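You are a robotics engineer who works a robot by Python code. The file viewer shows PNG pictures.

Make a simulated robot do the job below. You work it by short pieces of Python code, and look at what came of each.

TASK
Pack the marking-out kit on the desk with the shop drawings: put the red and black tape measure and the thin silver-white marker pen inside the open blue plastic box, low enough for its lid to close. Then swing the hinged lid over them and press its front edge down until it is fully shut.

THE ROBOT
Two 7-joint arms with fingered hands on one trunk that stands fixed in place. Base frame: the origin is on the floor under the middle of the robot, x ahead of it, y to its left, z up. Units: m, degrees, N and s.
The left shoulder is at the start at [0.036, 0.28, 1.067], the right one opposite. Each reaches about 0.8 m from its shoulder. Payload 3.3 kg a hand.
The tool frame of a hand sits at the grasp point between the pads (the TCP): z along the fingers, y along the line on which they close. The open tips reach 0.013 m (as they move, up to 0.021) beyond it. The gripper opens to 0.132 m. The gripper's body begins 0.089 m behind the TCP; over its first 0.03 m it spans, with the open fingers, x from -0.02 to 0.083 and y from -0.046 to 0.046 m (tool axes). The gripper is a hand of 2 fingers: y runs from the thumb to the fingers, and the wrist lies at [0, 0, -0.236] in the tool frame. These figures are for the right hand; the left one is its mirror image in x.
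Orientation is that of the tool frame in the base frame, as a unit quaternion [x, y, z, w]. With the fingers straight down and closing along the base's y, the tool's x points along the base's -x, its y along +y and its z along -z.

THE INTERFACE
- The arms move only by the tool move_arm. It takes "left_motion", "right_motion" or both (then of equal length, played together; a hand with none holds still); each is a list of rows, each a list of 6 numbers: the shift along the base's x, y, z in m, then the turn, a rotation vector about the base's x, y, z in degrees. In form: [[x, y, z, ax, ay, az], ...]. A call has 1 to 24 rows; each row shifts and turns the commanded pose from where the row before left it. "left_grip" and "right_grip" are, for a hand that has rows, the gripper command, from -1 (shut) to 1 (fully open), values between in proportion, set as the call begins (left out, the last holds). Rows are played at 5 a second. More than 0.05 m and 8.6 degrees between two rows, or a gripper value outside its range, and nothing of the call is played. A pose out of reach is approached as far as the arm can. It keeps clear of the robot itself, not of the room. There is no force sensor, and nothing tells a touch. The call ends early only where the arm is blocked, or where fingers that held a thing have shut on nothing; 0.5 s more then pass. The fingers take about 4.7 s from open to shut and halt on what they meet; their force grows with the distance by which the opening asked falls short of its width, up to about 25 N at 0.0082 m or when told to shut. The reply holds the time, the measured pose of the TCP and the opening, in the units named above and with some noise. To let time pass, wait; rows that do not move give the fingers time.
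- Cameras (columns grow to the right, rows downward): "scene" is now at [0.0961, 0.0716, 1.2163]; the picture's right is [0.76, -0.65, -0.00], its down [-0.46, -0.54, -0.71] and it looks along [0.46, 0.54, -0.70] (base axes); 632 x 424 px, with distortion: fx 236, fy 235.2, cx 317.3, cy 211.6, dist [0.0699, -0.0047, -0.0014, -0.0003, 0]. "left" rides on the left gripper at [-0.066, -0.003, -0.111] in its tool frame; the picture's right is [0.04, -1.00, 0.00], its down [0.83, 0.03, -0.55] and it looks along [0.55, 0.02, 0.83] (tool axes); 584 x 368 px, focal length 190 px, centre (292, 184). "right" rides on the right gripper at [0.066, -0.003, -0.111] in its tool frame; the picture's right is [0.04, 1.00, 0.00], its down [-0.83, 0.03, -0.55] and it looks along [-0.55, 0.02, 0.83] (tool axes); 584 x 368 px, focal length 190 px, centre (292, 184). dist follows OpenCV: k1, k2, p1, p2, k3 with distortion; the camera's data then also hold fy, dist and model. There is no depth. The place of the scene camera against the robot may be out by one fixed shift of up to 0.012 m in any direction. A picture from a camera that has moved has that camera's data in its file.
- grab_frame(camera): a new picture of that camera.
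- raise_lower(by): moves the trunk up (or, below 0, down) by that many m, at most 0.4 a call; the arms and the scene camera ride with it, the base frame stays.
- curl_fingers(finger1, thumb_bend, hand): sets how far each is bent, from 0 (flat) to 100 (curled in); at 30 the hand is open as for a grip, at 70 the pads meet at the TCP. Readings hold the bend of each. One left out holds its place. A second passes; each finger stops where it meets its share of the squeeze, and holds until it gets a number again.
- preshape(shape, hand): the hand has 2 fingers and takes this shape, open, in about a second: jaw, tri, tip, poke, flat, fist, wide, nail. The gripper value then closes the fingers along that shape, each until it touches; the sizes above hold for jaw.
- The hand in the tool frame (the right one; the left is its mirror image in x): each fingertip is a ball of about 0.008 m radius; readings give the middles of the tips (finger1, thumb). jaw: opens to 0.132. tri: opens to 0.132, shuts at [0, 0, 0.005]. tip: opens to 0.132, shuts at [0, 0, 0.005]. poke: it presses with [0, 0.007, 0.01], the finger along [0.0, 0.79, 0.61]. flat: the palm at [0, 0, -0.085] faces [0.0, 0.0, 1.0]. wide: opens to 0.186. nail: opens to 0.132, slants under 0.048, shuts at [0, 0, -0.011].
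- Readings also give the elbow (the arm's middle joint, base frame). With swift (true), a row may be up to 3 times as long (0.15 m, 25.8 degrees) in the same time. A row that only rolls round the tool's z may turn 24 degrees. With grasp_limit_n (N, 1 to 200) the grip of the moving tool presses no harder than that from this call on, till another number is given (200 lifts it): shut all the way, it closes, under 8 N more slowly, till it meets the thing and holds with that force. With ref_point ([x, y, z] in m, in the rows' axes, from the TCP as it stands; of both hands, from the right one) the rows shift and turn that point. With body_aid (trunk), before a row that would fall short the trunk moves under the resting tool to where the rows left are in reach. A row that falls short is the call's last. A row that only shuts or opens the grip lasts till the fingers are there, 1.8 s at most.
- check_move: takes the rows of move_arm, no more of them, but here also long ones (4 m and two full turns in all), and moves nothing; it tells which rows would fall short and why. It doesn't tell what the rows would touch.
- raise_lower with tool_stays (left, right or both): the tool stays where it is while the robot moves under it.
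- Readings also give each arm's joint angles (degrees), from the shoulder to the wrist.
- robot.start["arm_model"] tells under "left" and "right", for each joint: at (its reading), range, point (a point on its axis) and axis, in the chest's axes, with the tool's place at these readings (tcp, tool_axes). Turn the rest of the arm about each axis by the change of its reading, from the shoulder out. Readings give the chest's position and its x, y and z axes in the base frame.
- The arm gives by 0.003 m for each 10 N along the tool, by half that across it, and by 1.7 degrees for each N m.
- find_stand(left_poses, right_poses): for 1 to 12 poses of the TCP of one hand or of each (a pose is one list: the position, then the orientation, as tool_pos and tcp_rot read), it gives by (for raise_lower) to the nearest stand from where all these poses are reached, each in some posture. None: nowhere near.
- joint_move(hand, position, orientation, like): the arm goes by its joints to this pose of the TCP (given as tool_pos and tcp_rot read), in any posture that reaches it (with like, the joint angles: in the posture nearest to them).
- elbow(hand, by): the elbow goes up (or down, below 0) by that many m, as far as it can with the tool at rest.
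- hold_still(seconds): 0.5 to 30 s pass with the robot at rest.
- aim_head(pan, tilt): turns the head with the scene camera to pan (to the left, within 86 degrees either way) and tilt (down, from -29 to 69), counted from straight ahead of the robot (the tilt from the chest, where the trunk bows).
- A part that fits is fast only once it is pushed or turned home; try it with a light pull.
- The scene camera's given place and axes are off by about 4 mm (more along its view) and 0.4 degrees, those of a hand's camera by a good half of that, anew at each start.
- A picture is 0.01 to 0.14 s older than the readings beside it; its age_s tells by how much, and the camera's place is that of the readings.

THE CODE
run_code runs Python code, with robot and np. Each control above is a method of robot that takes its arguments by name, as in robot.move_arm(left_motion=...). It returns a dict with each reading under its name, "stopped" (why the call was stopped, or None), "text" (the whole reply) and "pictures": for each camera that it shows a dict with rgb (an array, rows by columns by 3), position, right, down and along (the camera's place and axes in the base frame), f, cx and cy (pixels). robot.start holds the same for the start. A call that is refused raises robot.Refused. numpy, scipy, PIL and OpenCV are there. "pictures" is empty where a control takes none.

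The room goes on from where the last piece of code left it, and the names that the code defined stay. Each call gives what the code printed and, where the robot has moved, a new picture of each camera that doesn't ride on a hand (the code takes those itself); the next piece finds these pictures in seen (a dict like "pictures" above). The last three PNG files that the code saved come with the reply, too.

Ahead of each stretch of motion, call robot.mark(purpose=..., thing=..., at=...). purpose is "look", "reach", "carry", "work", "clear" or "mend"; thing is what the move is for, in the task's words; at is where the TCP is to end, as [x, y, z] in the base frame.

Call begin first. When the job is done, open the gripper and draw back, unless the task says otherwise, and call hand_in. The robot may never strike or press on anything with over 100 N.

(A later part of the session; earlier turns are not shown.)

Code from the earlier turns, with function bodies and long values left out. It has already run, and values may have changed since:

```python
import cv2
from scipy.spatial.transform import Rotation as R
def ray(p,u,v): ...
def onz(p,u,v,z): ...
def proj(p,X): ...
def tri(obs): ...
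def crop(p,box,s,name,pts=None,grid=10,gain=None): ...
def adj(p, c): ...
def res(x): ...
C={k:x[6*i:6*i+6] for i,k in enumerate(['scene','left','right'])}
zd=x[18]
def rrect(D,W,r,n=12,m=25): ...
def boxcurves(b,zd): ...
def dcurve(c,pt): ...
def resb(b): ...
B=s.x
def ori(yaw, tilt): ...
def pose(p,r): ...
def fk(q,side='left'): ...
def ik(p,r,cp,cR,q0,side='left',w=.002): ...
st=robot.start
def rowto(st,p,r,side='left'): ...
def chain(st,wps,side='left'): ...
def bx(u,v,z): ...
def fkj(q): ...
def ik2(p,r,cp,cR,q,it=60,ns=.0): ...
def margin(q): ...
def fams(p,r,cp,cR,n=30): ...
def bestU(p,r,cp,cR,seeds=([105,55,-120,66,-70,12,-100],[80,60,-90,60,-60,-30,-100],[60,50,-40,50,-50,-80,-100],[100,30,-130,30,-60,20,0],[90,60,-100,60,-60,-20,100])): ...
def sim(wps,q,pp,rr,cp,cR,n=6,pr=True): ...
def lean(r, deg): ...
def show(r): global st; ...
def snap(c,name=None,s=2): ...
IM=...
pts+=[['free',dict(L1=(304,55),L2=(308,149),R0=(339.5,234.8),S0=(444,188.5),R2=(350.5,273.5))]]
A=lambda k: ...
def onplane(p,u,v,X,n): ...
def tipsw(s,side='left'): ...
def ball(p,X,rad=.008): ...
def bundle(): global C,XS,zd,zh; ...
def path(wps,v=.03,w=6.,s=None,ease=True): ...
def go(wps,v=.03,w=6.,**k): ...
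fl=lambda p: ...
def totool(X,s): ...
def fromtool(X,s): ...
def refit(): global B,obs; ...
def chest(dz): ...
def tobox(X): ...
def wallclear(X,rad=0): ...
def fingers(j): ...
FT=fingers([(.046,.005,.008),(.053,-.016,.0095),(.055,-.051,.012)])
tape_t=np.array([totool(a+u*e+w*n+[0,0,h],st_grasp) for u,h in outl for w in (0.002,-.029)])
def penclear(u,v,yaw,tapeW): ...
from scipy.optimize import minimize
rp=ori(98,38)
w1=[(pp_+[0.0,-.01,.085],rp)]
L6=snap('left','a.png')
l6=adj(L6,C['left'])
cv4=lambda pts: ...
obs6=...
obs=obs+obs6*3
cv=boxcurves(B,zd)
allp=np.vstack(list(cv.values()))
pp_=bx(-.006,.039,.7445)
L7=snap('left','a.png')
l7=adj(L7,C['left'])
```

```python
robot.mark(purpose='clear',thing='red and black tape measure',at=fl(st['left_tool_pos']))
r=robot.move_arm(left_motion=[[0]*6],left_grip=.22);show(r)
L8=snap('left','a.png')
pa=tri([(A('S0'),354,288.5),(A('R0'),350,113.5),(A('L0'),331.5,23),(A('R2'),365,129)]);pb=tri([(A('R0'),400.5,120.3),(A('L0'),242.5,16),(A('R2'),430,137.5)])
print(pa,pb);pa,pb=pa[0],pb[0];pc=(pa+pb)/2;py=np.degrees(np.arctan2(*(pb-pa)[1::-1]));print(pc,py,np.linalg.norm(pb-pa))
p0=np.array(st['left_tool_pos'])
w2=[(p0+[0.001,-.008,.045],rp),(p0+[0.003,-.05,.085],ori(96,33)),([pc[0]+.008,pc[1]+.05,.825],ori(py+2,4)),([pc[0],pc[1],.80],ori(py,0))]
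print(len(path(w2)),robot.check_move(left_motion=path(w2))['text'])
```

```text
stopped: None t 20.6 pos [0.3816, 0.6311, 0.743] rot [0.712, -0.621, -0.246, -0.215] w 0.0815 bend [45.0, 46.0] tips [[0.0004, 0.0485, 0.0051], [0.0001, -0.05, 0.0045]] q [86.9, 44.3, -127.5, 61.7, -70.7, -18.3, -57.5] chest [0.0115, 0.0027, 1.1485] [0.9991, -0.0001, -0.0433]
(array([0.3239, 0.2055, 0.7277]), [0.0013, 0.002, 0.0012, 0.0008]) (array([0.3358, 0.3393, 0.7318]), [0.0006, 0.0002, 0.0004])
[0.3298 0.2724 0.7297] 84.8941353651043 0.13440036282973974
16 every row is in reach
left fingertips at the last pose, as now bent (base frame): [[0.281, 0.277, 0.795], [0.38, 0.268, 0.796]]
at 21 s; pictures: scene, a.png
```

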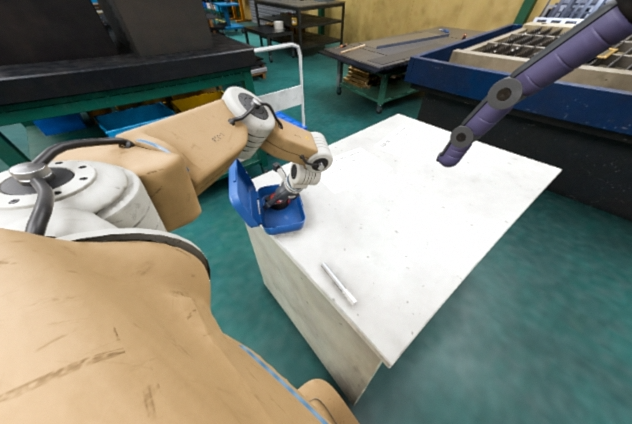

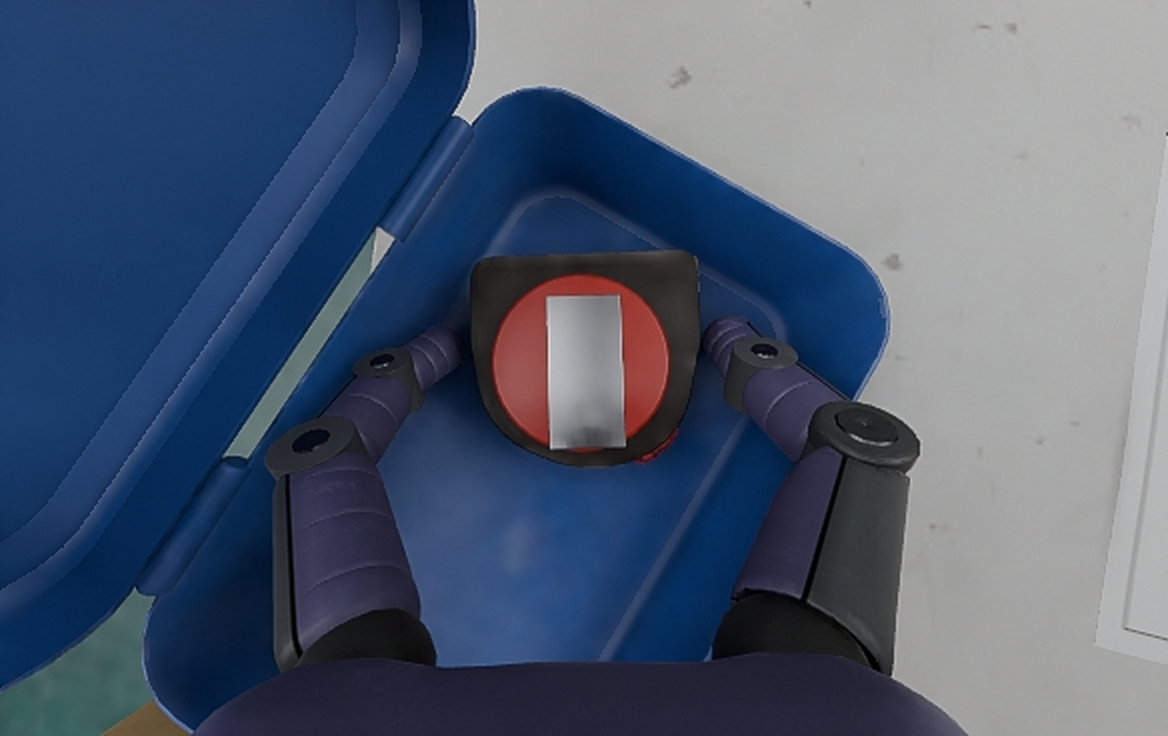

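```python
w2[0]=(p0+[-0.002,-.005,.045],rp)
robot.mark(purpose='reach',thing='thin silver-white marker pen',at=fl([pc[0],pc[1],zd+.01]))
r=go(w2)
r=robot.preshape(shape='nail',hand='left');show(r)
L9=snap('left','a.png');st9=st;l9=adj(L9,C['left'])
crop(l9,(220,20,380,220),6,'b.png',proj(l9,[pa,pb,pc,XS[0],XS[1]]))
```

```text
stopped: None t 24.4 pos [0.3295, 0.272, 0.802] rot [-0.676, 0.737, 0.002, -0.002] w 0.0816 bend [46.0, 45.0] tips [[0.0005, 0.0475, 0.0046], [-0.0004, -0.0483, 0.0034]] q [104.4, 39.2, -117.9, 120.5, -68.2, -1.9, -16.2] chest [0.0124, 0.0031, 1.1465] [0.9991, -0.0001, -0.0436]
err [-0.0003 -0.0004  0.002 ] [0.0144 0.3238 0.162 ]
stopped: None t 25.3 pos [0.3296, 0.2722, 0.8022] rot [-0.676, 0.737, 0.002, -0.001] w 0.1309 bend [30.0, 31.0] tips [[0.0002, 0.0732, 0.0061], [-0.0002, -0.0732, 0.0052]] q [104.4, 39.3, -117.9, 120.5, -68.2, -1.9, -16.2] chest [0.0124, 0.0031, 1.1465] [0.9991, -0.0001, -0.0435]
at 25 s; pictures: scene, a.png, b.png
```

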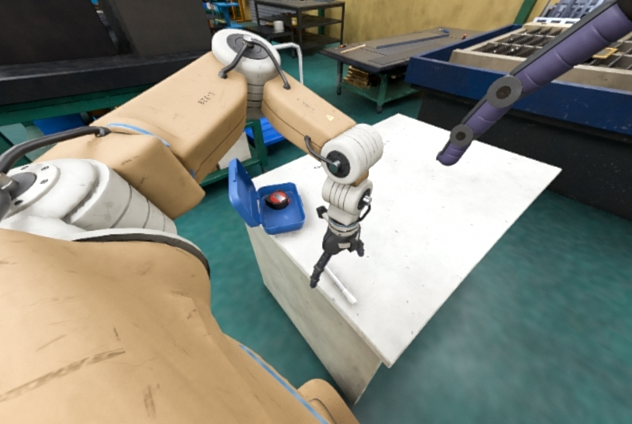

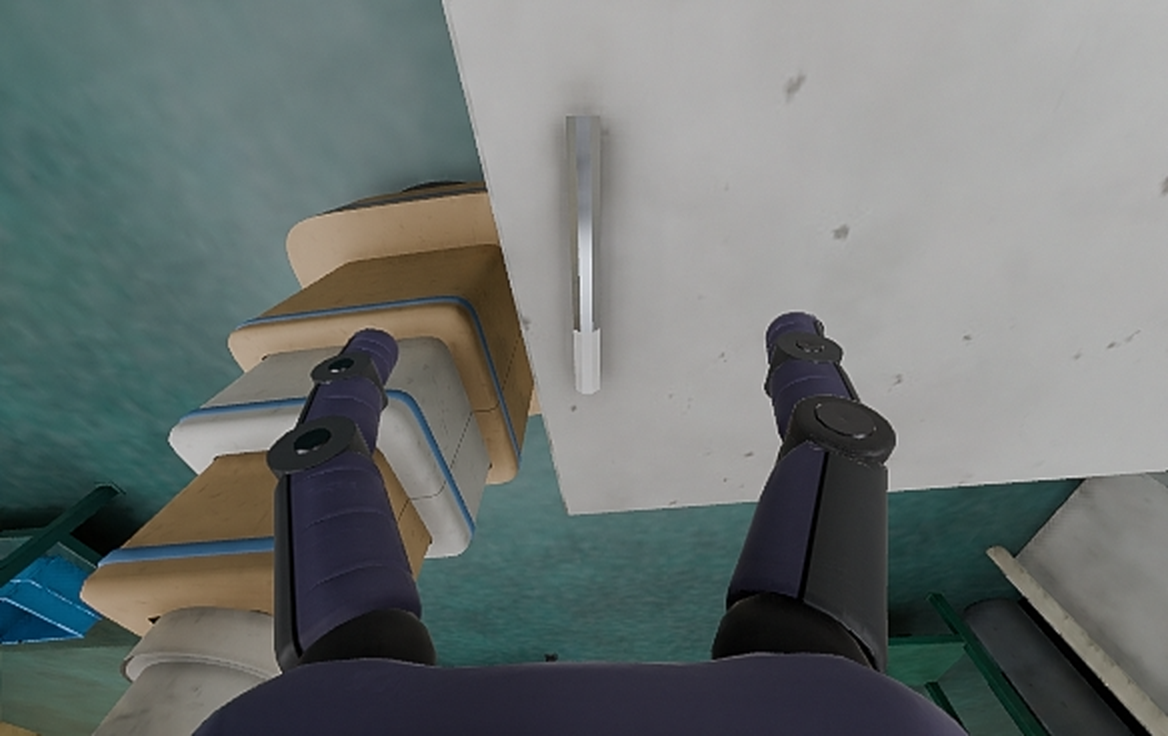

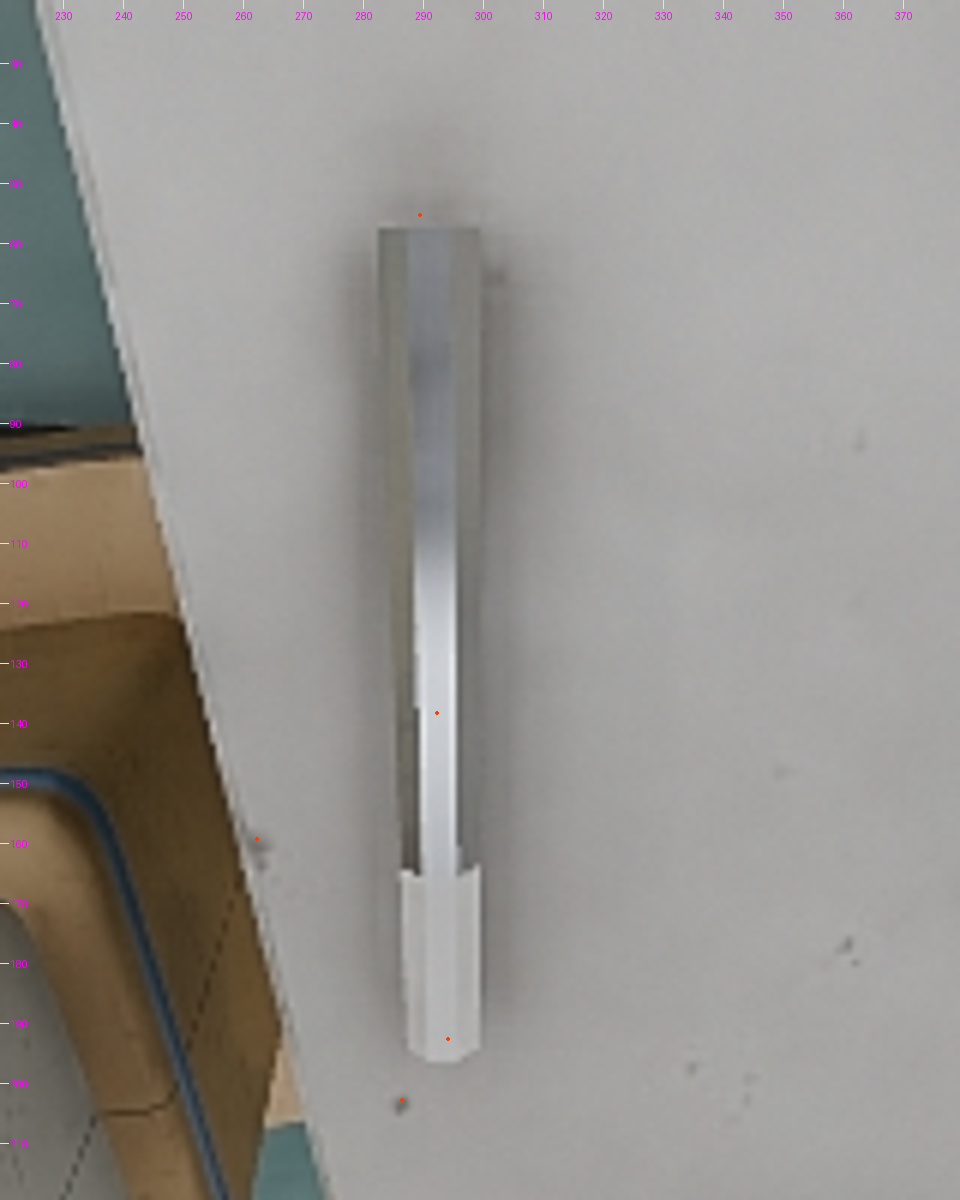

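```python
IM['L9']=('left',L9)
for i,uv in {0:(286.3,203.5),1:(262.7,161),2:(397,43.3),3:(420,115.8),8:(284.3,257)}.items(): pts[i][1]['L9']=uv
for i in (0,1,2,3): print(tri([(A(k),*uv) for k,uv in pts[i][1].items()]))
bundle();l9=A('L9')
e1=onz(l9,282.5,57.3,zd+.007);e2=onz(l9,299.7,57.3,zd+.007);e3=onz(l9,286.3,164.5,zd+.008);e4=onz(l9,299.5,164,zd+.008);e5=onz(l9,293.5,196.3,zd+.015)
print(e1,e2,np.linalg.norm(e1-e2),e3,e4,np.linalg.norm(e3-e4),e5)
pb=(e1+e2)/2;pa=e5;pc=(pa+pb)/2;py=np.degrees(np.arctan2(*(pb-pa)[1::-1]));print(pc,py,np.linalg.norm((pb-pa)[:2]))
pg=pc+.002*(pa-pb)/np.linalg.norm(pa-pb)
robot.mark(purpose='reach',thing='thin silver-white marker pen',at=fl([pg[0],pg[1],zd+.002]))
r=go([([pg[0],pg[1],zd+.022],ori(py,0))],v=.0045,left_grip=-.62)
print(tipsw(st))
L10=snap('left','a.png');st10=st
```

```text
(array([0.3115, 0.1838, 0.719 ]), [0.0009, 0.0012, 0.0003, 0.0004, 0.0005])
(array([0.2933, 0.248 , 0.7194]), [0.0011, 0.001, 0.0009, 0.0004, 0.001])
(array([0.4213, 0.337 , 0.7224]), [0.0006, 0.0004, 0.0003])
(array([0.4553, 0.2763, 0.7199]), [0.0009, 0.0006, 0.0002, 0.001])
20.977473279642584 2.1079944590205053 [[ 0.0067  0.0032 -0.0012 -0.0003 -0.0016 -0.0001]
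 [ 0.0022 -0.0006  0.0018  0.0009  0.002  -0.0007]
 [ 0.0004  0.0019  0.      0.0004 -0.0001  0.0001]] [0.7186 0.7603] [0.0007 0.0054]
[0.3301 0.339  0.7256] [0.3438 0.3373 0.7256] 0.013844695714855727 [0.3198 0.2432 0.7266] [0.334  0.2421 0.7266] 0.014257068750626491 [0.323  0.2048 0.7336]
[0.33   0.2715 0.7296] 84.03306245676508 0.13404151482453402
stopped: None t 28.7 pos [0.3291, 0.2703, 0.7387] rot [-0.67, 0.742, -0.001, -0.003] w 0.0243 bend [68.0, 51.0] tips [[-0.0004, 0.0215, -0.0114], [-0.0005, -0.0213, -0.0109]] q [94.5, 37.4, -120.4, 113.5, -62.2, -9.6, -22.6] chest [0.0124, 0.0031, 1.1465] [0.999, -0.0001, -0.0436]
err [-0.0007  0.0008 -0.0019] [-0.3153  0.1788  0.1288]
[[0.3078 0.2729 0.7502]
 [0.3504 0.2687 0.7495]]
at 29 s; pictures: scene, a.png
```

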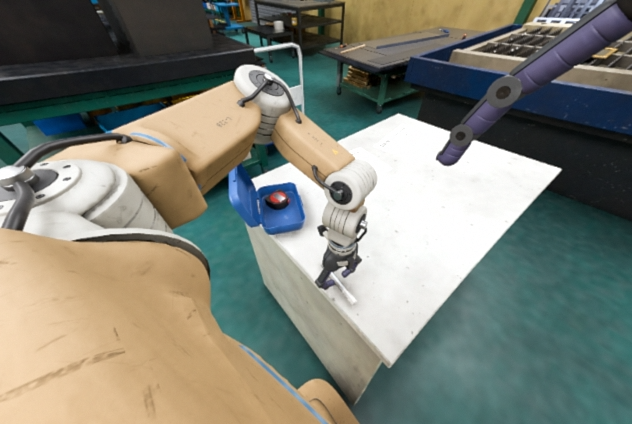

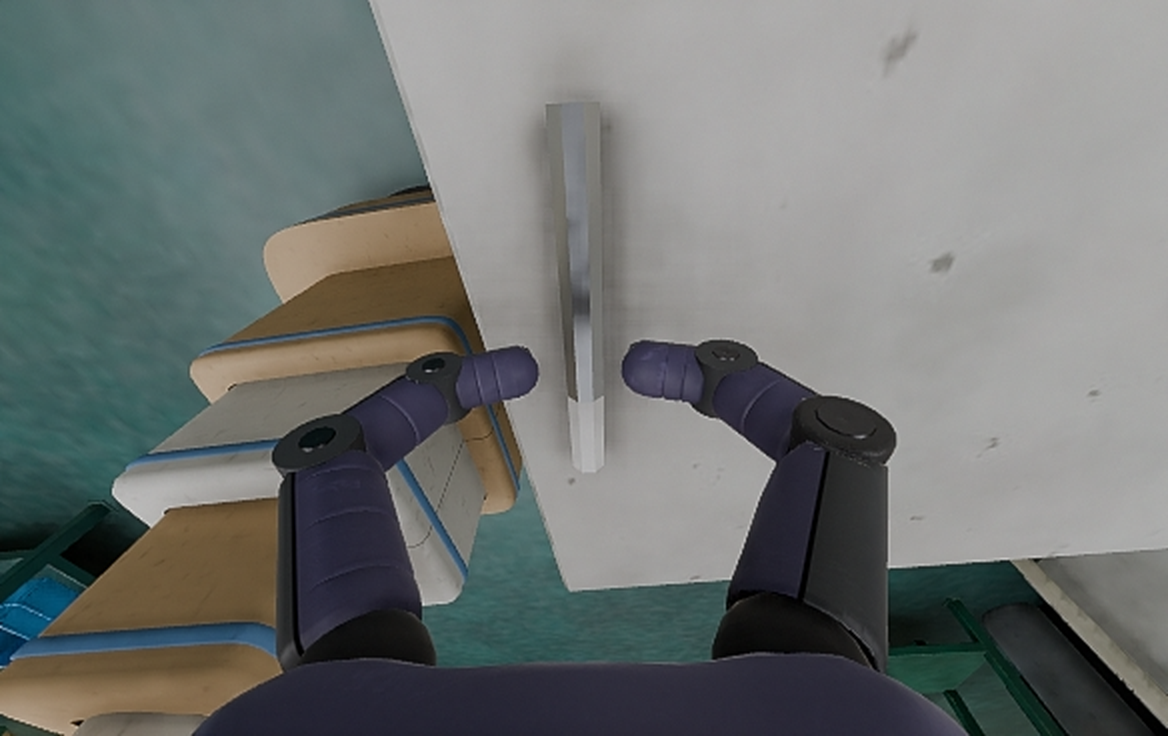

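```python
l10=adj(L10,C['left']);Rt=R.from_quat(st['left_tcp_rot'])
for uv,xx in [((217,183),-.009),((159,220),-.012),((363,178),-.009),((422,214),-.012)]:
    print(uv,totool(onplane(l10,*uv,fromtool([xx,0,0],st),Rt.apply([1,0,0])),st))
print('pen',onz(l10,286.2,51,zd+.007),onz(l10,293,199,zd+.007),onz(l10,293.5,236,zd+.014))
print([tri([(A('L9'),*a_),(l10,*b_)]) for a_,b_ in [((397,43.3),(449.5,25.5)),((420,115.8),(470.7,131))]])
l8=adj(L8,C['left']);l7=adj(L7,C['left']);l6=adj(L6,C['left'])
tw=np.array([onz(l8,u/2,v/2,zd+.034) for u,v in [(472,262),(470,330),(482,400),(520,448),(580,467),(640,465),(678,440),(695,370),(700,255)]]);print(tobox(tw))
FP=fingers([(.0215,-.011,.008),(.041,-.020,.0095),(.053,-.052,.012)])
def penclear(u,v,yaw,off,full=False):
    rr=ori(yaw,0);c=bx(u,v,zd+.002)
    pen=c+rr.apply([[x_+off,y_,-.009] for x_ in np.linspace(-.068,.068,15) for y_ in (-.0075,.0075)])
    f=c+rr.apply(FP[0]);low=f[:,2]<zd+.046
    hull=cv2.convexHull((tw[:,:2]*1000).astype(np.float32))
    dt=lambda X:np.array([-cv2.pointPolygonTest(hull,(float(p[0]*1000),float(p[1]*1000)),True)/1000 for p in X])
    o=[wallclear(pen).min(),wallclear(f,FP[1]).min(),dt(pen).min(),(dt(f[low])-FP[1][low]).min()]
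    return np.array(o) if full else min(o)
for off in (-.008,0,.008):
  for x0 in ([0,-.04,1.0],[0,-.04,11.],[0,-.04,15.]):
    s=minimize(lambda x:-penclear(x[0],x[1],x[2]*10,off),x0,method='Nelder-Mead',options=dict(initial_simplex=np.array(x0)+np.vstack([np.zeros(3),np.diag([.005,.005,1])])));print(off,s.x,-s.fun)
```

```text
(217, 183) [-0.009   0.0401 -0.0217]
(159, 220) [-0.012   0.0529 -0.053 ]
(363, 178) [-0.009  -0.0401 -0.022 ]
(422, 214) [-0.012  -0.0524 -0.0544]
pen [0.3369 0.3379 0.7256] [0.3266 0.2389 0.7256] [0.3219 0.2026 0.7326]
[(array([0.4217, 0.3369, 0.7213]), [0.0002, 0.0002]), (array([0.4534, 0.2767, 0.7215]), [0.0002, 0.0002])]
[[-0.0485  0.0456  0.7526]
 [-0.0371  0.027   0.7526]
 [-0.022   0.0107  0.7526]
 [-0.0042  0.0047  0.7526]
 [ 0.0143  0.0095  0.7526]
 [ 0.0292  0.0196  0.7526]
 [ 0.0351  0.0319  0.7526]
 [ 0.0287  0.0529  0.7526]
 [ 0.0117  0.0848  0.7526]]
-0.008 [-0.0056 -0.04    1.9931] 0.009236843459763992
-0.008 [ 0.0056 -0.0405 10.8973] 0.008954567005009111
-0.008 [ 0.0056 -0.0405 10.8973] 0.008955096718967914
0 [-0.0017 -0.0349  2.0608] 0.00809232772589602
0 [ 0.0001 -0.0349 10.8929] 0.008895521639867109
0 [ 0.     -0.0465 15.0557] -0.006219697301982796
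0.008 [-0.0001 -0.0308  2.202 ] 0.005308140252631245
0.008 [-0.0014 -0.0309 10.7463] 0.005991980111039902
0.008 [-0.0056 -0.04   19.993 ] 0.009236315698471657
at 29 s; pictures: none, as the robot has not moved
```

```python
r=go([([.3297,.2695,.7145],ori(py,0))],v=.007)
print(tipsw(st))
r=robot.move_arm(left_motion=[[0]*6],left_grip=-1,grasp_limit_n=5);show(r);print(tipsw(st))
L11=snap('left','a.png');st11=st
```

```text
stopped: None t 30.2 pos [0.3298, 0.2698, 0.7155] rot [-0.67, 0.742, -0.002, 0.002] w 0.0251 bend [68.0, 51.0] tips [[-0.0002, 0.0202, -0.0119], [0.0002, -0.0214, -0.0114]] q [90.9, 36.1, -121.1, 110.3, -60.0, -12.1, -24.5] chest [0.0121, 0.003, 1.1466] [0.9991, 0.0, -0.0433]
err [0.0001 0.0003 0.001 ] [-0.0169 -0.3238  0.1288]
[[0.3097 0.2721 0.7273]
 [0.351  0.2674 0.727 ]]
stopped: None t 31.5 pos [0.3307, 0.2695, 0.7151] rot [-0.67, 0.742, -0.002, 0.002] w 0.0129 bend [73.0, 56.0] tips [[-0.0004, 0.0132, -0.0119], [0.0006, -0.0142, -0.0128]] q [90.8, 36.1, -121.1, 110.1, -59.9, -12.1, -24.6] chest [0.0123, 0.0029, 1.1465] [0.9991, -0.0001, -0.0435]
[[0.3175 0.2712 0.7269]
 [0.3447 0.2675 0.728 ]]
at 32 s; pictures: scene, a.png
```

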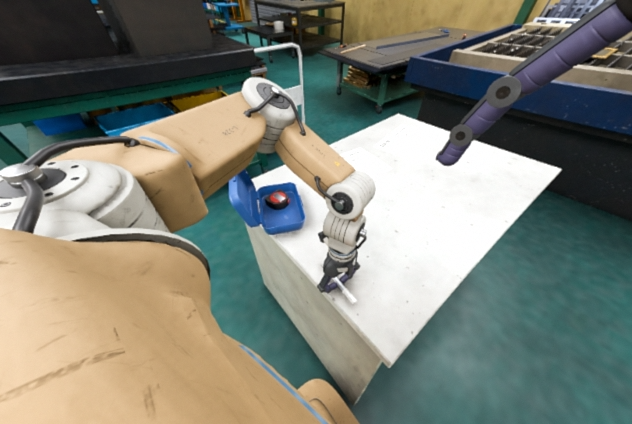

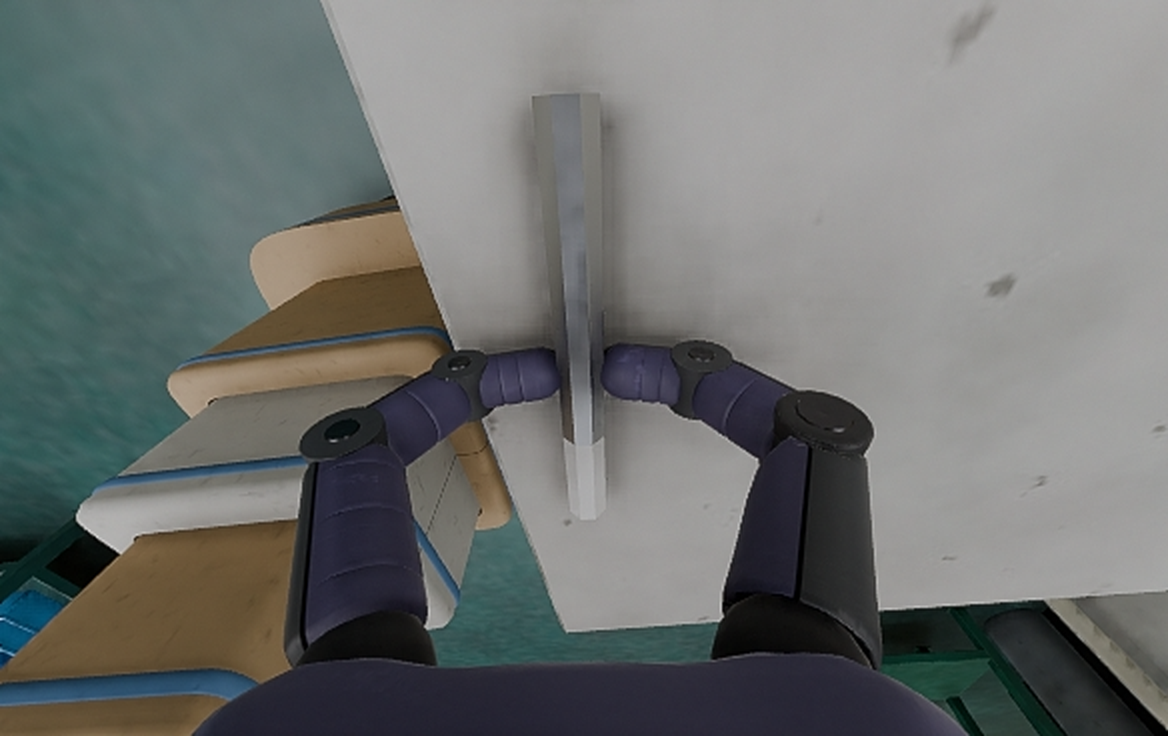

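```python
rq=ori(109,0);pq=bx(.0015,-.0365,.7195)
robot.mark(purpose='carry',thing='thin silver-white marker pen',at=fl(pq))
p0=np.array(st['left_tool_pos'])
s_=dict(left_tool_pos=p0+[0,0,.024],left_tcp_rot=st['left_tcp_rot'])
rows=[[0,0,.008,0,0,0]]*3+path([(p0+[.004,.02,.05],ori(py+1,0)),([.352,.42,.795],ori(97,0)),(pq+[0,0,.068],rq)],v=.024,s=s_)
ck=robot.check_move(left_motion=rows+[[0,0,-.068,0,0,0]])['text'];print(len(rows),ck)
if ck.startswith('every'):
    r=robot.move_arm(left_motion=rows);show(r)
    L12=snap('left','a.png');st12=st;l12=adj(L12,C['left']);crop(l12,(100,0,480,330),4,'b.png',proj(l12,np.vstack([allp,tw])),grid=20)
```

```text
17 every row is in reach
left fingertips at the last pose, as now bent (base frame): [[0.343, 0.555, 0.731], [0.369, 0.564, 0.732]]
stopped: None t 35.4 pos [0.3545, 0.5597, 0.7879] rot [0.813, -0.582, -0.001, -0.001] w 0.0119 bend [72.0, 56.0] tips [[-0.0002, 0.0124, -0.0111], [0.0003, -0.0141, -0.0119]] q [107.7, 67.1, -128.0, 78.6, -67.6, 10.1, -59.7] chest [0.0114, 0.0027, 1.1465] [0.9991, -0.0001, -0.0435]
at 35 s; pictures: scene, a.png, b.png
```

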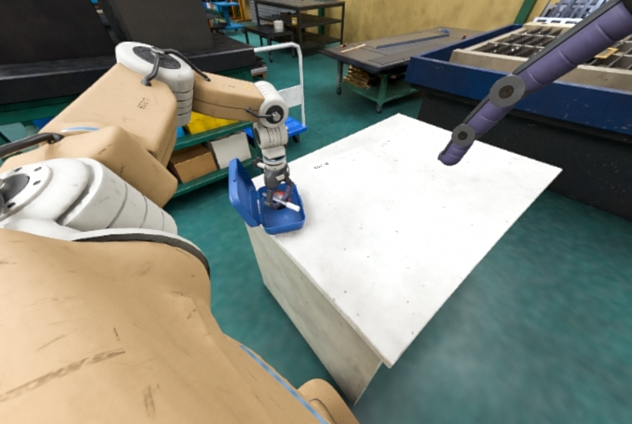

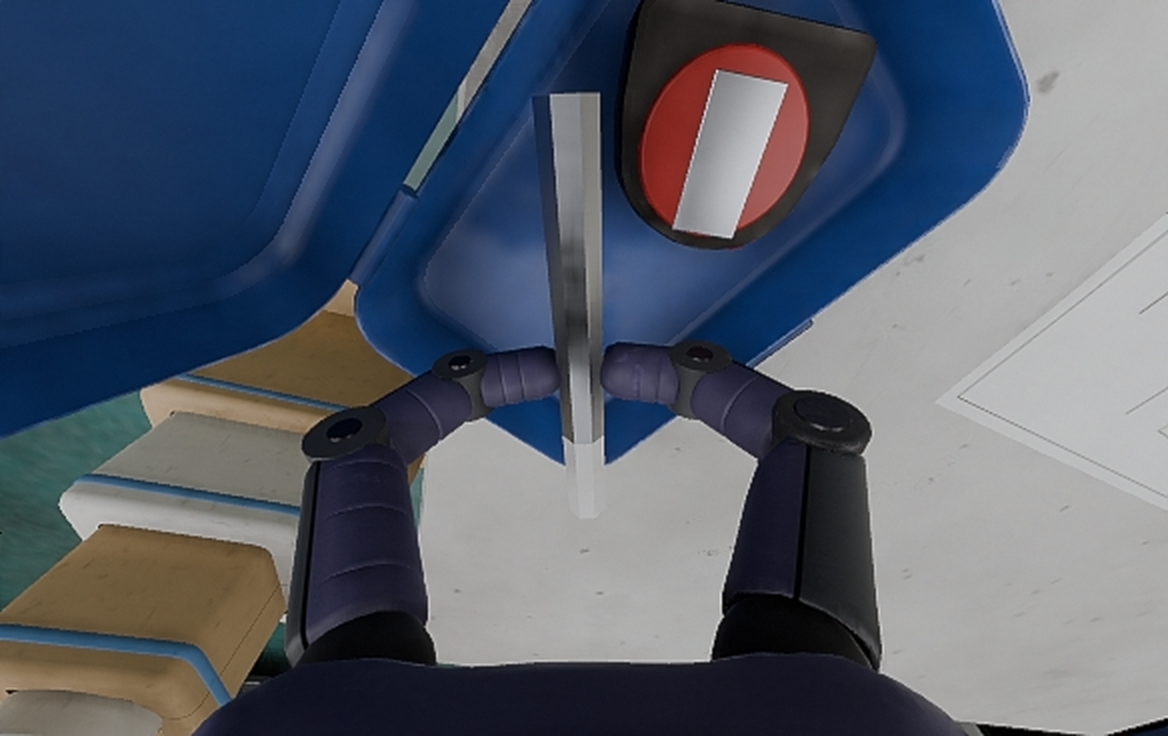

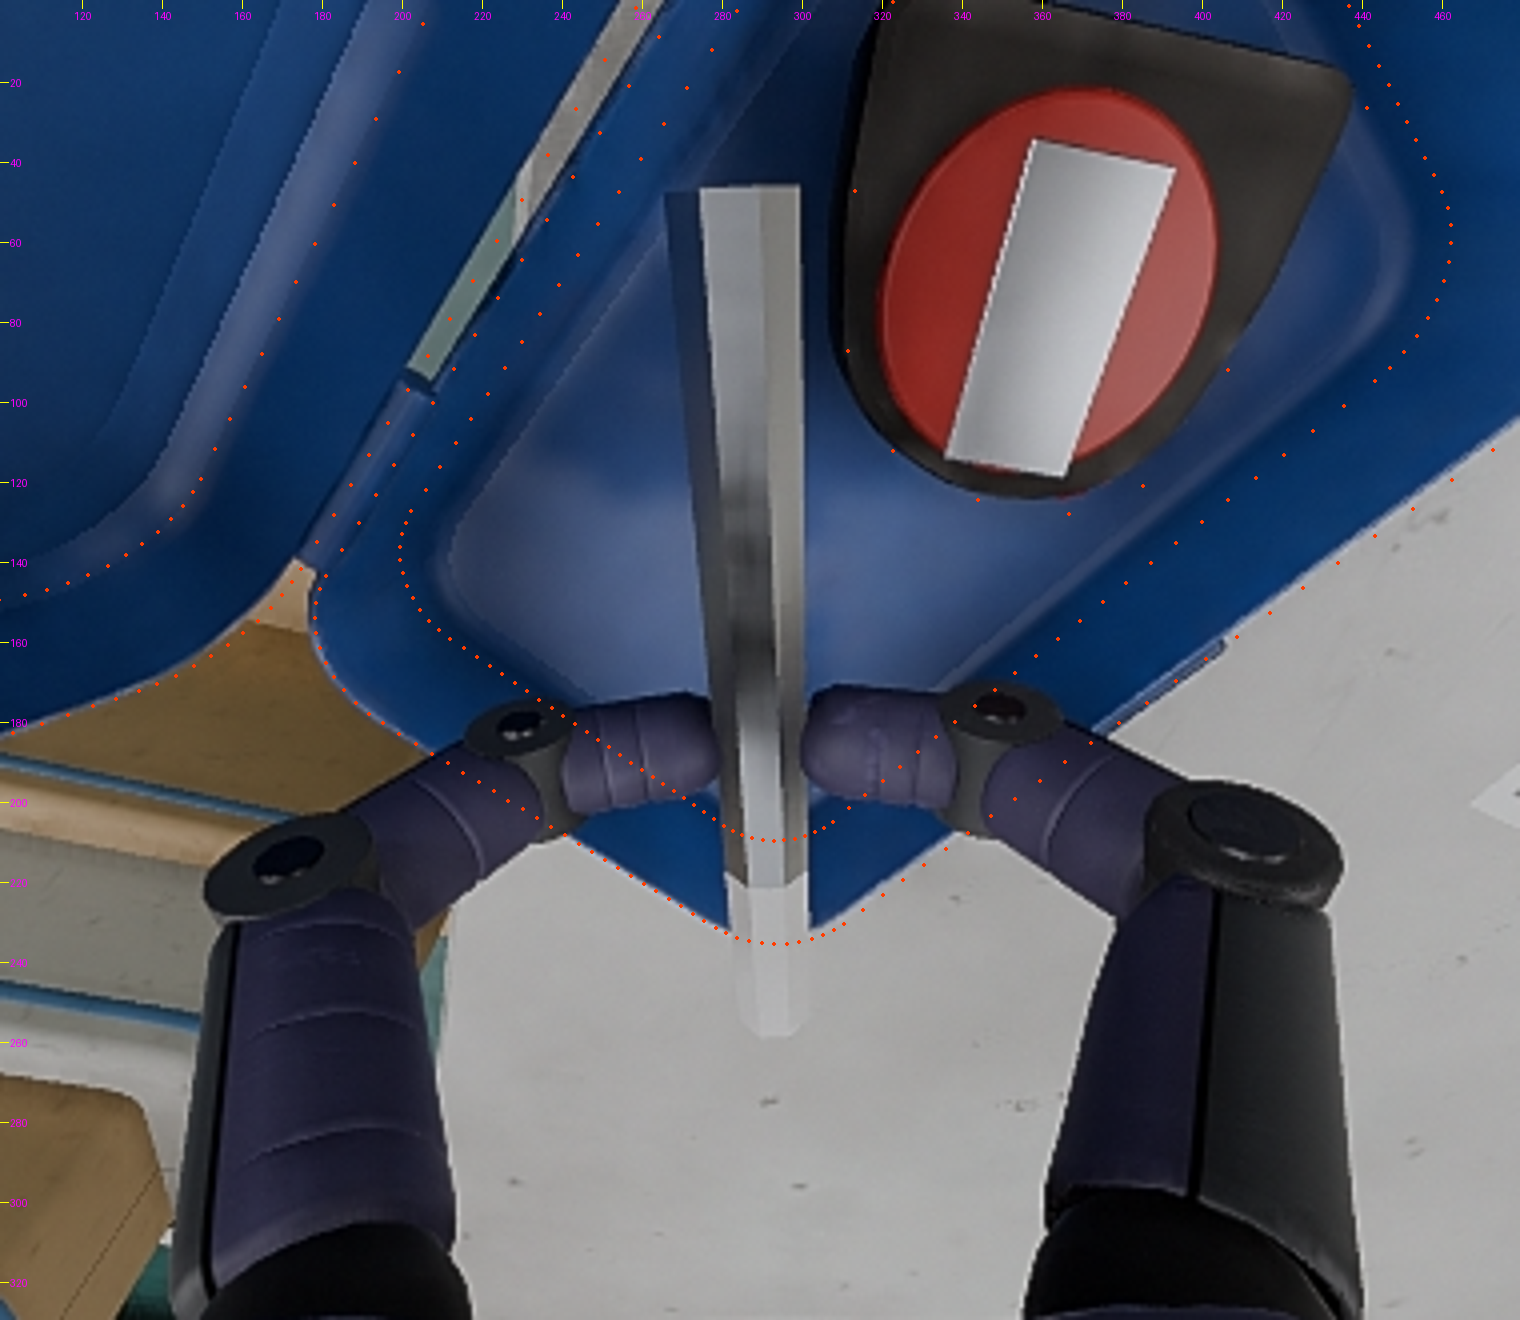

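```python
pq=bx(.001,-.036,.7203)
robot.mark(purpose='carry',thing='thin silver-white marker pen',at=fl(pq))
r=go([(pq,rq)],v=.012);print(tipsw(st))
L13=snap('left','a.png');st13=st;l13=adj(L13,C['left'])
print('clip',[tobox(tri([(l12,100+a_[0]/4-.5,a_[1]/4-.5),(l8,b_[0]/2-.25,b_[1]/2-.25)])[0]) for a_,b_ in [((1033,138),(546,296)),((1177,168),(620,295)),((1064,478),(625,446)),((945,458),(550,449))]])
```

```text
stopped: None t 37.2 pos [0.3566, 0.561, 0.7188] rot [0.813, -0.582, -0.002, -0.001] w 0.0115 bend [73.0, 56.0] tips [[-0.0002, 0.0117, -0.0117], [0.0003, -0.0141, -0.0119]] q [91.5, 63.5, -123.3, 71.2, -57.2, 9.7, -60.4] chest [0.0112, 0.0024, 1.1467] [0.9991, -0.0001, -0.0432]
err [ 0.0008  0.0007 -0.0015] [ 0.2264  0.1201 -0.1953]
[[0.3455 0.5574 0.7305]
 [0.3701 0.5652 0.7307]]
clip [array([-0.0222,  0.0485,  0.7552]), array([-0.0031,  0.061 ,  0.7544]), array([0.0218, 0.0225, 0.7554]), array([0.0034, 0.01  , 0.7544])]
at 37 s; pictures: scene, a.png
```

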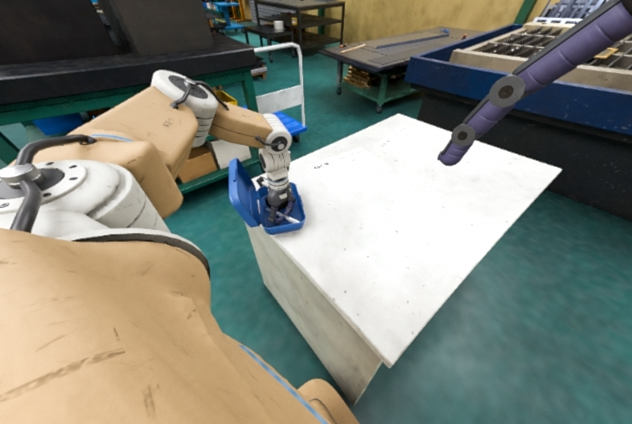

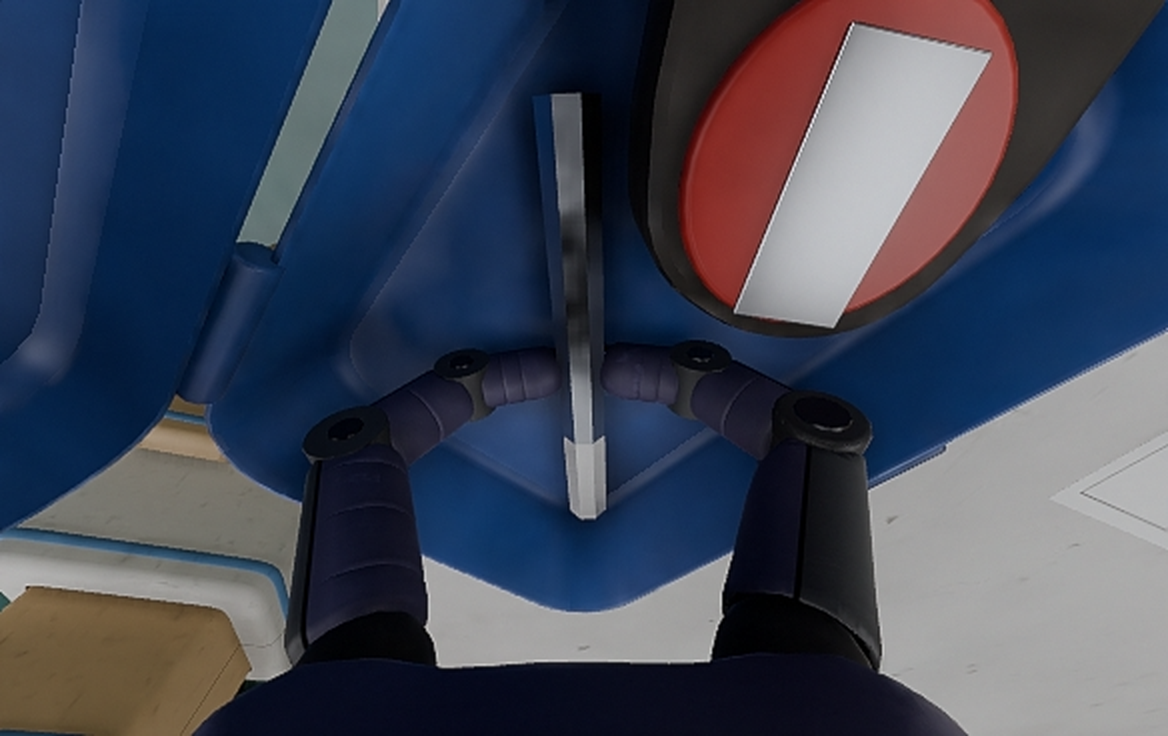

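```python
robot.mark(purpose='clear',thing='thin silver-white marker pen',at=fl(st['left_tool_pos']))
r=robot.move_arm(left_motion=[[0]*6],left_grip=-.66);show(r)
L14=snap('left','a.png')
uh=-B[3]/2-B[9]-.001;zh=B[6]
def lidpt(al,s,h,v=0):
    al=np.radians(al);return bx(uh+s*np.cos(al)-h*np.sin(al),v,zh+s*np.sin(al)+h*np.cos(al))
FTIP=np.array([0,.057,.005])
def tcp_for(X,r): return (X-r.apply(FTIP),r)
yb=np.degrees(B[2])+90
p0=np.array(st['left_tool_pos']);cpn=np.array(st['chest position']);cRn=np.array(st['chest axes']).T
for t in (25,35,45):
    rl=ori(yb,t)
    w=[(p0+[0,0,.06],rq),(bx(-.02,-.02,.90),ori(80,t*.7)),tcp_for(bx(-.12,0,.925),rl),tcp_for(bx(-.158,0,.91),rl),tcp_for(bx(-.158,0,.865),rl)]+[tcp_for(lidpt(al,.118,.034),ori(yb,10+(t-10)*al/100)) for al in (100,75,50,25,0)]
    print(t,robot.check_move(left_motion=chain(st,w))['text'])
    sim(w,np.array(st['left_joint angles']),p0,rq,cpn,cRn)
```

```text
stopped: None t 38.5 pos [0.3568, 0.5605, 0.7185] rot [0.813, -0.582, -0.001, -0.002] w 0.022 bend [70.0, 52.0] tips [[0.0004, 0.0179, -0.0112], [-0.0004, -0.0188, -0.0128]] q [91.5, 63.5, -123.3, 71.4, -57.2, 9.5, -60.3] chest [0.0112, 0.0024, 1.1467] [0.9991, -0.0001, -0.0433]
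25 left hand would fall short: row 3, 4, 5, 6 (row 3: joint 3, 5 at its end (1 is at the shoulder); short by 0.041 m and 13.0 degrees; another posture of the arm reaches the last pose; with body_aid the robot looks for a place from which the rows are in reach)
left fingertips at the last pose, as now bent (base frame): [[0.446, 0.553, 0.814], [0.479, 0.537, 0.814]]
   [  93.   68. -109.   73.  -73.    5.  -65.] 0.0 10 [0.1641 0.54   1.1396]
   [ 137.   67. -140.   97.  -84.   -3.  -76.] 0.0 0 [0.1364 0.5424 1.2208]
   [ 148.   75. -147.  101.  -84.  -12.  -96.] 0.0326 0 [0.0992 0.558  1.2078]
   [ 147.   81. -147.   99.  -84.  -16. -101.] 0.0513 0 [0.0842 0.5655 1.1837]
   [ 146.   88. -147.  105.  -84.  -24. -100.] 0.0473 0 [0.0624 0.5713 1.1521]
   [ 147.   84. -147.  107.  -84.  -21.  -96.] 0.024 0 [0.0749 0.5687 1.1699]
   [ 130.   75. -130.   99.  -84.  -13.  -95.] 0.0046 0 [0.1162 0.5563 1.1911]
   [ 118.   65. -123.   86.  -80.   -6.  -96.] 0.0 0 [0.1673 0.5334 1.1968]
   [ 107.   55. -118.   71.  -75.   -0. -101.] 0.0 5 [0.2116 0.5064 1.1812]
   [  96.   48. -114.   53.  -71.    5. -108.] 0.0 9 [0.2447 0.478  1.1481]
35 left hand would fall short: row 3, 4, 5, 6 (row 3: joint 3, 5 at its end (1 is at the shoulder); short by 0.047 m and 16.0 degrees; another posture of the arm reaches the last pose; with body_aid the robot looks for a place from which the rows are in reach)
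left fingertips at the last pose, as now bent (base frame): [[0.446, 0.553, 0.814], [0.479, 0.537, 0.814]]
   [  93.   68. -109.   73.  -73.    5.  -65.] 0.0 10 [0.1641 0.54   1.1396]
   [ 136.   65. -143.  104.  -84.   -9.  -68.] 0.0 0 [0.1452 0.5367 1.227 ]
   [ 145.   76. -147.  111.  -84.  -25.  -86.] 0.0381 0 [0.0997 0.5594 1.2   ]
   [ 144.   83. -147.  110.  -84.  -32.  -90.] 0.0547 0 [0.0777 0.5682 1.1695]
   [ 71.  96. -75. 121. -84. -36. -90.] 0.0501 0 [0.0298 0.5732 1.1539]
   [-16. 116.  -8. 121. -60. -27. -79.] 0.0001 0 [0.0946 0.5451 1.2529]
   [-28. 124.   4. 111. -58. -11. -78.] 0.0 23 [0.1364 0.5211 1.2737]
   [-42. 129.  16.  97. -56.   1. -81.] 0.0 17 [0.18   0.5015 1.2645]
   [-55. 136.  21.  82. -50.  12. -83.] 0.0 11 [0.2236 0.4775 1.2408]
   [-66. 144.  12.  68. -34.  27. -77.] 0.0 0 [0.2615 0.4464 1.2091]
45 left hand would fall short: row 3, 4, 5, 6, 7 (row 3: joint 3, 5 at its end (1 is at the shoulder); short by 0.053 m and 20.0 degrees; another posture of the arm reaches the last pose; with body_aid the robot looks for a place from which the rows are in reach)
left fingertips at the last pose, as now bent (base frame): [[0.446, 0.553, 0.814], [0.479, 0.537, 0.814]]
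   [  93.   68. -109.   73.  -73.    5.  -65.] 0.0 10 [0.1641 0.54   1.1396]
   [ 135.   60. -145.  109.  -84.  -14.  -58.] 0.0 0 [0.161  0.5261 1.2351]
   [ 140.   78. -147.  118.  -84.  -40.  -78.] 0.043 0 [0.0971 0.5624 1.1858]
   [ -6. 118. -19. 132. -65. -39. -71.] 0.0557 0 [0.0735 0.542  1.2703]
   [-20. 117. -16. 128. -57. -46. -71.] 0.0 12 [0.1015 0.5447 1.2496]
   [-32. 122.  -4. 127. -60. -42. -63.] 0.0 15 [0.1385 0.5274 1.259 ]
   [-32. 126.   6. 117. -60. -22. -70.] 0.0 18 [0.1499 0.5155 1.272 ]
   [-42. 130.  17. 102. -57.  -7. -76.] 0.0 17 [0.1827 0.4999 1.264 ]
   [-55. 135.  21.  84. -51.   8. -81.] 0.0 11 [0.2227 0.4781 1.2414]
   [-66. 144.  12.  68. -34.  27. -77.] 0.0 0 [0.2615 0.4464 1.2091]
at 39 s; pictures: scene, a.png
```

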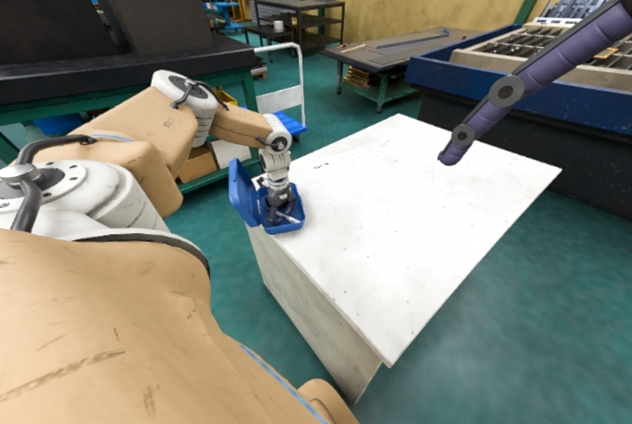

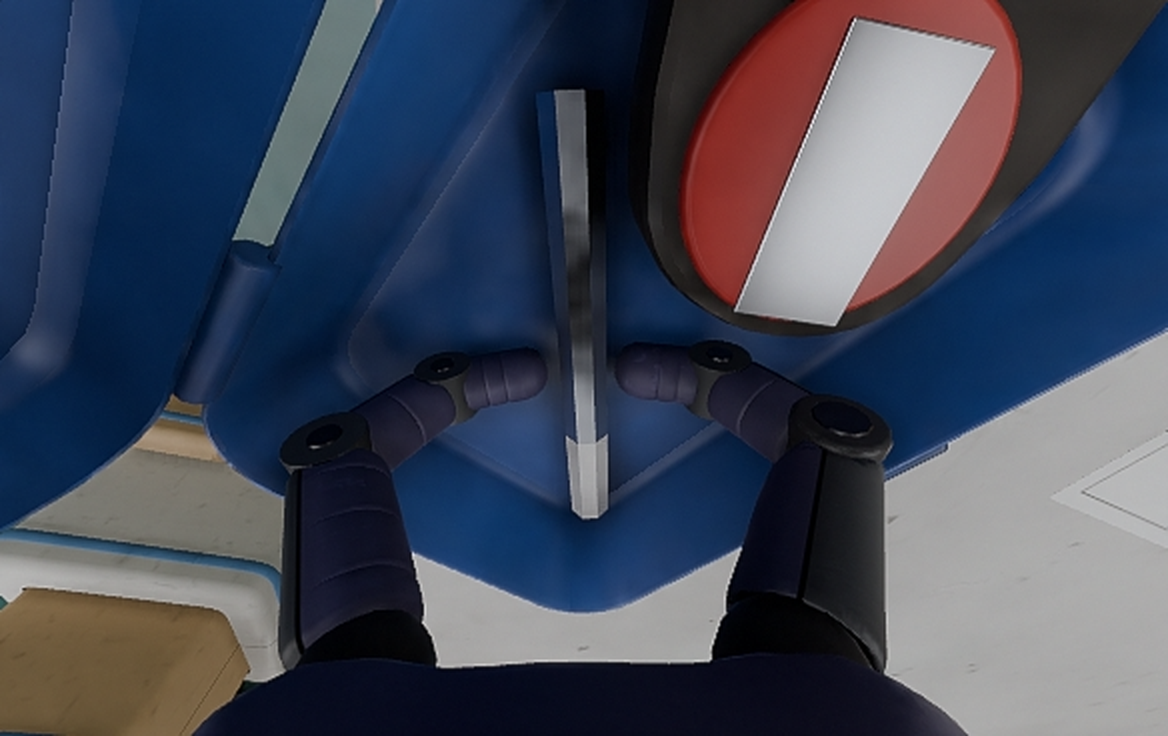

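```python
def chest(dz): return np.array([.0115,.0025,1.1467+dz]),R.from_euler('y',2.5,degrees=True).as_matrix()
FTIP=np.array([0,.065,.005])
for dz in (.08,.12,.16):
  for t in (25,35):
    rl=ori(yb,t)
    w=[(p0+[0,0,dz],rq),(bx(-.02,-.03,.905),ori(80,t*.7)),tcp_for(bx(-.12,-.02,.92),rl),tcp_for(bx(-.155,-.02,.905),rl),tcp_for(bx(-.155,-.02,.865),rl)]+[tcp_for(lidpt(al,.118,.034,-.02*al/100),ori(yb,22+(t-22)*al/100)) for al in (100,50,0)]
    print(dz,t)
    sim(w,np.array(st['left_joint angles']),p0+[0,0,dz],rq,*chest(dz))
```

```text
0.08 25
   [  78.   64. -101.   66.  -65.    4.  -68.] 0.0 18 [0.1748 0.531  1.1854]
   [ 107.   72. -117.   97.  -81.  -14.  -75.] 0.0 2 [0.142  0.5501 1.2447]
   [ 108.   85. -111.  112.  -84.  -26.  -90.] 0.0 0 [0.0792 0.569  1.2309]
   [ 84.  93. -91. 114. -79. -28. -95.] 0.0 0 [0.0432 0.573  1.2253]
   [ 66.  91. -84. 111. -68. -31. -98.] 0.0 6 [0.0511 0.5725 1.2204]
   [ 69.  86. -81. 109. -75. -31. -94.] 0.0 9 [0.0765 0.5691 1.2116]
   [  93.   65. -106.   90.  -74.  -23.  -91.] 0.0 6 [0.1773 0.5329 1.2206]
   [  78.   47. -101.   59.  -62.  -19. -103.] 0.0 12 [0.2405 0.4741 1.1681]
0.08 35
   [  78.   64. -101.   66.  -65.    4.  -68.] 0.0 18 [0.1748 0.531  1.1854]
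   [ 108.   69. -122.  102.  -82.  -21.  -66.] 0.0 1 [0.1547 0.5441 1.2482]
   [ 115.   82. -126.  120.  -84.  -38.  -77.] 0.0 0 [0.0925 0.5663 1.2361]
   [ 86.  91. -98. 122. -80. -43. -85.] 0.0 0 [0.0504 0.5725 1.221 ]
   [ 66.  89. -90. 118. -67. -47. -90.] 0.0 6 [0.0582 0.5716 1.2136]
   [ 70.  83. -88. 115. -76. -46. -84.] 0.0 8 [0.0861 0.5669 1.2049]
   [  92.   64. -108.   94.  -74.  -30.  -86.] 0.0 6 [0.1802 0.5311 1.2191]
   [  78.   47. -100.   59.  -62.  -19. -103.] 0.0 12 [0.2403 0.4741 1.1678]
0.12 25
   [  78.   64. -101.   66.  -65.    4.  -68.] 0.0 18 [0.1748 0.531  1.2254]
   [  94.   72. -109.   94.  -76.  -18.  -77.] 0.0 8 [0.1465 0.5487 1.2618]
   [  90.   85. -103.  109.  -75.  -30.  -92.] 0.0 8 [0.0836 0.5681 1.2596]
   [ 74.  91. -91. 111. -68. -31. -98.] 0.0 9 [0.0508 0.5725 1.2598]
   [  60.   88.  -87.  107.  -58.  -34. -101.] 0.0 17 [0.062  0.5709 1.2488]
   [ 61.  83. -82. 105. -65. -34. -98.] 0.0 19 [0.0835 0.5668 1.2388]
   [ 78.  64. -94.  85. -70. -28. -96.] 0.0 13 [0.1772 0.53   1.2283]
   [  70.   43.  -95.   50.  -57.  -20. -109.] 0.0 16 [0.2425 0.4597 1.1779]
0.12 35
   [  78.   64. -101.   66.  -65.    4.  -68.] 0.0 18 [0.1748 0.531  1.2254]
   [  95.   69. -113.   99.  -78.  -25.  -69.] 0.0 6 [0.1589 0.5429 1.2619]
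   [  89.   82. -108.  116.  -76.  -44.  -81.] 0.0 6 [0.0956 0.5654 1.2552]
   [ 71.  89. -94. 118. -67. -47. -90.] 0.0 8 [0.0583 0.5716 1.2539]
   [ 56.  86. -88. 112. -54. -50. -96.] 0.0 19 [0.0676 0.5695 1.2401]
   [ 56.  81. -82. 110. -65. -49. -90.] 0.0 19 [0.0896 0.5643 1.2279]
   [ 76.  63. -94.  89. -71. -35. -91.] 0.0 12 [0.1776 0.5288 1.2226]
   [  70.   43.  -95.   50.  -57.  -21. -109.] 0.0 16 [0.2419 0.4599 1.177 ]
0.16 25
   [  78.   64. -101.   66.  -65.    4.  -68.] 0.0 18 [0.1748 0.531  1.2654]
   [  82.   70. -104.   90.  -70.  -20.  -80.] 0.0 13 [0.1518 0.5449 1.2795]
   [ 76.  83. -97. 105. -66. -33. -96.] 0.0 14 [0.0907 0.566  1.2859]
   [  62.   88.  -89.  107.  -57.  -34. -101.] 0.0 19 [0.0622 0.5709 1.2891]
   [  51.   84.  -85.  101.  -48.  -35. -105.] 0.0 28 [0.0738 0.5677 1.2712]
   [  51.   80.  -80.   99.  -56.  -36. -102.] 0.0 28 [0.091  0.5629 1.2606]
   [  66.   62.  -84.   79.  -65.  -32. -102.] 0.0 18 [0.1759 0.5238 1.2368]
   [  64.   37.  -91.   38.  -51.  -19. -117.] 0.0 21 [0.2465 0.4354 1.1874]
0.16 35
   [  78.   64. -101.   66.  -65.    4.  -68.] 0.0 18 [0.1748 0.531  1.2654]
   [  82.   67. -106.   94.  -72.  -29.  -72.] 0.0 11 [0.1628 0.5391 1.2764]
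   [ 73.  80. -99. 111. -66. -48. -87.] 0.0 12 [0.1003 0.563  1.2776]
   [ 58.  86. -90. 112. -54. -50. -96.] 0.0 19 [0.0679 0.5695 1.2805]
   [  45.   82.  -86.  106.  -43.  -51. -102.] 0.0 31 [0.0764 0.5656 1.2601]
   [ 46.  78. -79. 105. -53. -51. -98.] 0.0 30 [0.0929 0.56   1.2477]
   [  61.   61.  -80.   83.  -66.  -40. -100.] 0.0 18 [0.1721 0.5229 1.2265]
   [  63.   38.  -88.   38.  -51.  -21. -118.] 0.0 20 [0.2451 0.436  1.1856]
at 39 s; pictures: none, as the robot has not moved
```

```python
robot.mark(purpose='clear',thing='thin silver-white marker pen',at=fl(p0+[0,0,.14]))
r=robot.raise_lower(by=.14);show(r)
L15=snap('left','a.png');l15=adj(L15,C['left']);st15=st
crop(l15,(0,0,480,300),3,'b.png',proj(l15,allp),grid=20)
rl=ori(yb,25)
w3=[(bx(-.02,-.03,.91),ori(85,14)),tcp_for(bx(-.12,-.015,.928),ori(yb+4,23)),tcp_for(bx(-.158,-.015,.915),rl)]
w4=[tcp_for(bx(-.158,-.015,.865),rl)]+[tcp_for(lidpt(al,.118,.034,-.015*al/100),ori(yb,15+10*al/100)) for al in (100,75,50,25,0)]
print(robot.check_move(left_motion=chain(st,w3+w4))['text'])
```

```text
stopped: None t 40.8 pos [0.3556, 0.5592, 0.8586] rot [0.813, -0.582, -0.002, -0.001] w 0.0234 bend [69.0, 53.0] tips [[0.0002, 0.0191, -0.0114], [-0.0004, -0.0188, -0.0128]] q [70.9, 63.5, -90.6, 63.5, -70.0, -0.1, -71.1] chest [0.0054, 0.0041, 1.288] [0.9999, 0.0, -0.011]
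every row is in reach
left fingertips at the last pose, as now bent (base frame): [[0.453, 0.55, 0.813], [0.487, 0.533, 0.814]]
at 41 s; pictures: scene, a.png, b.png
```

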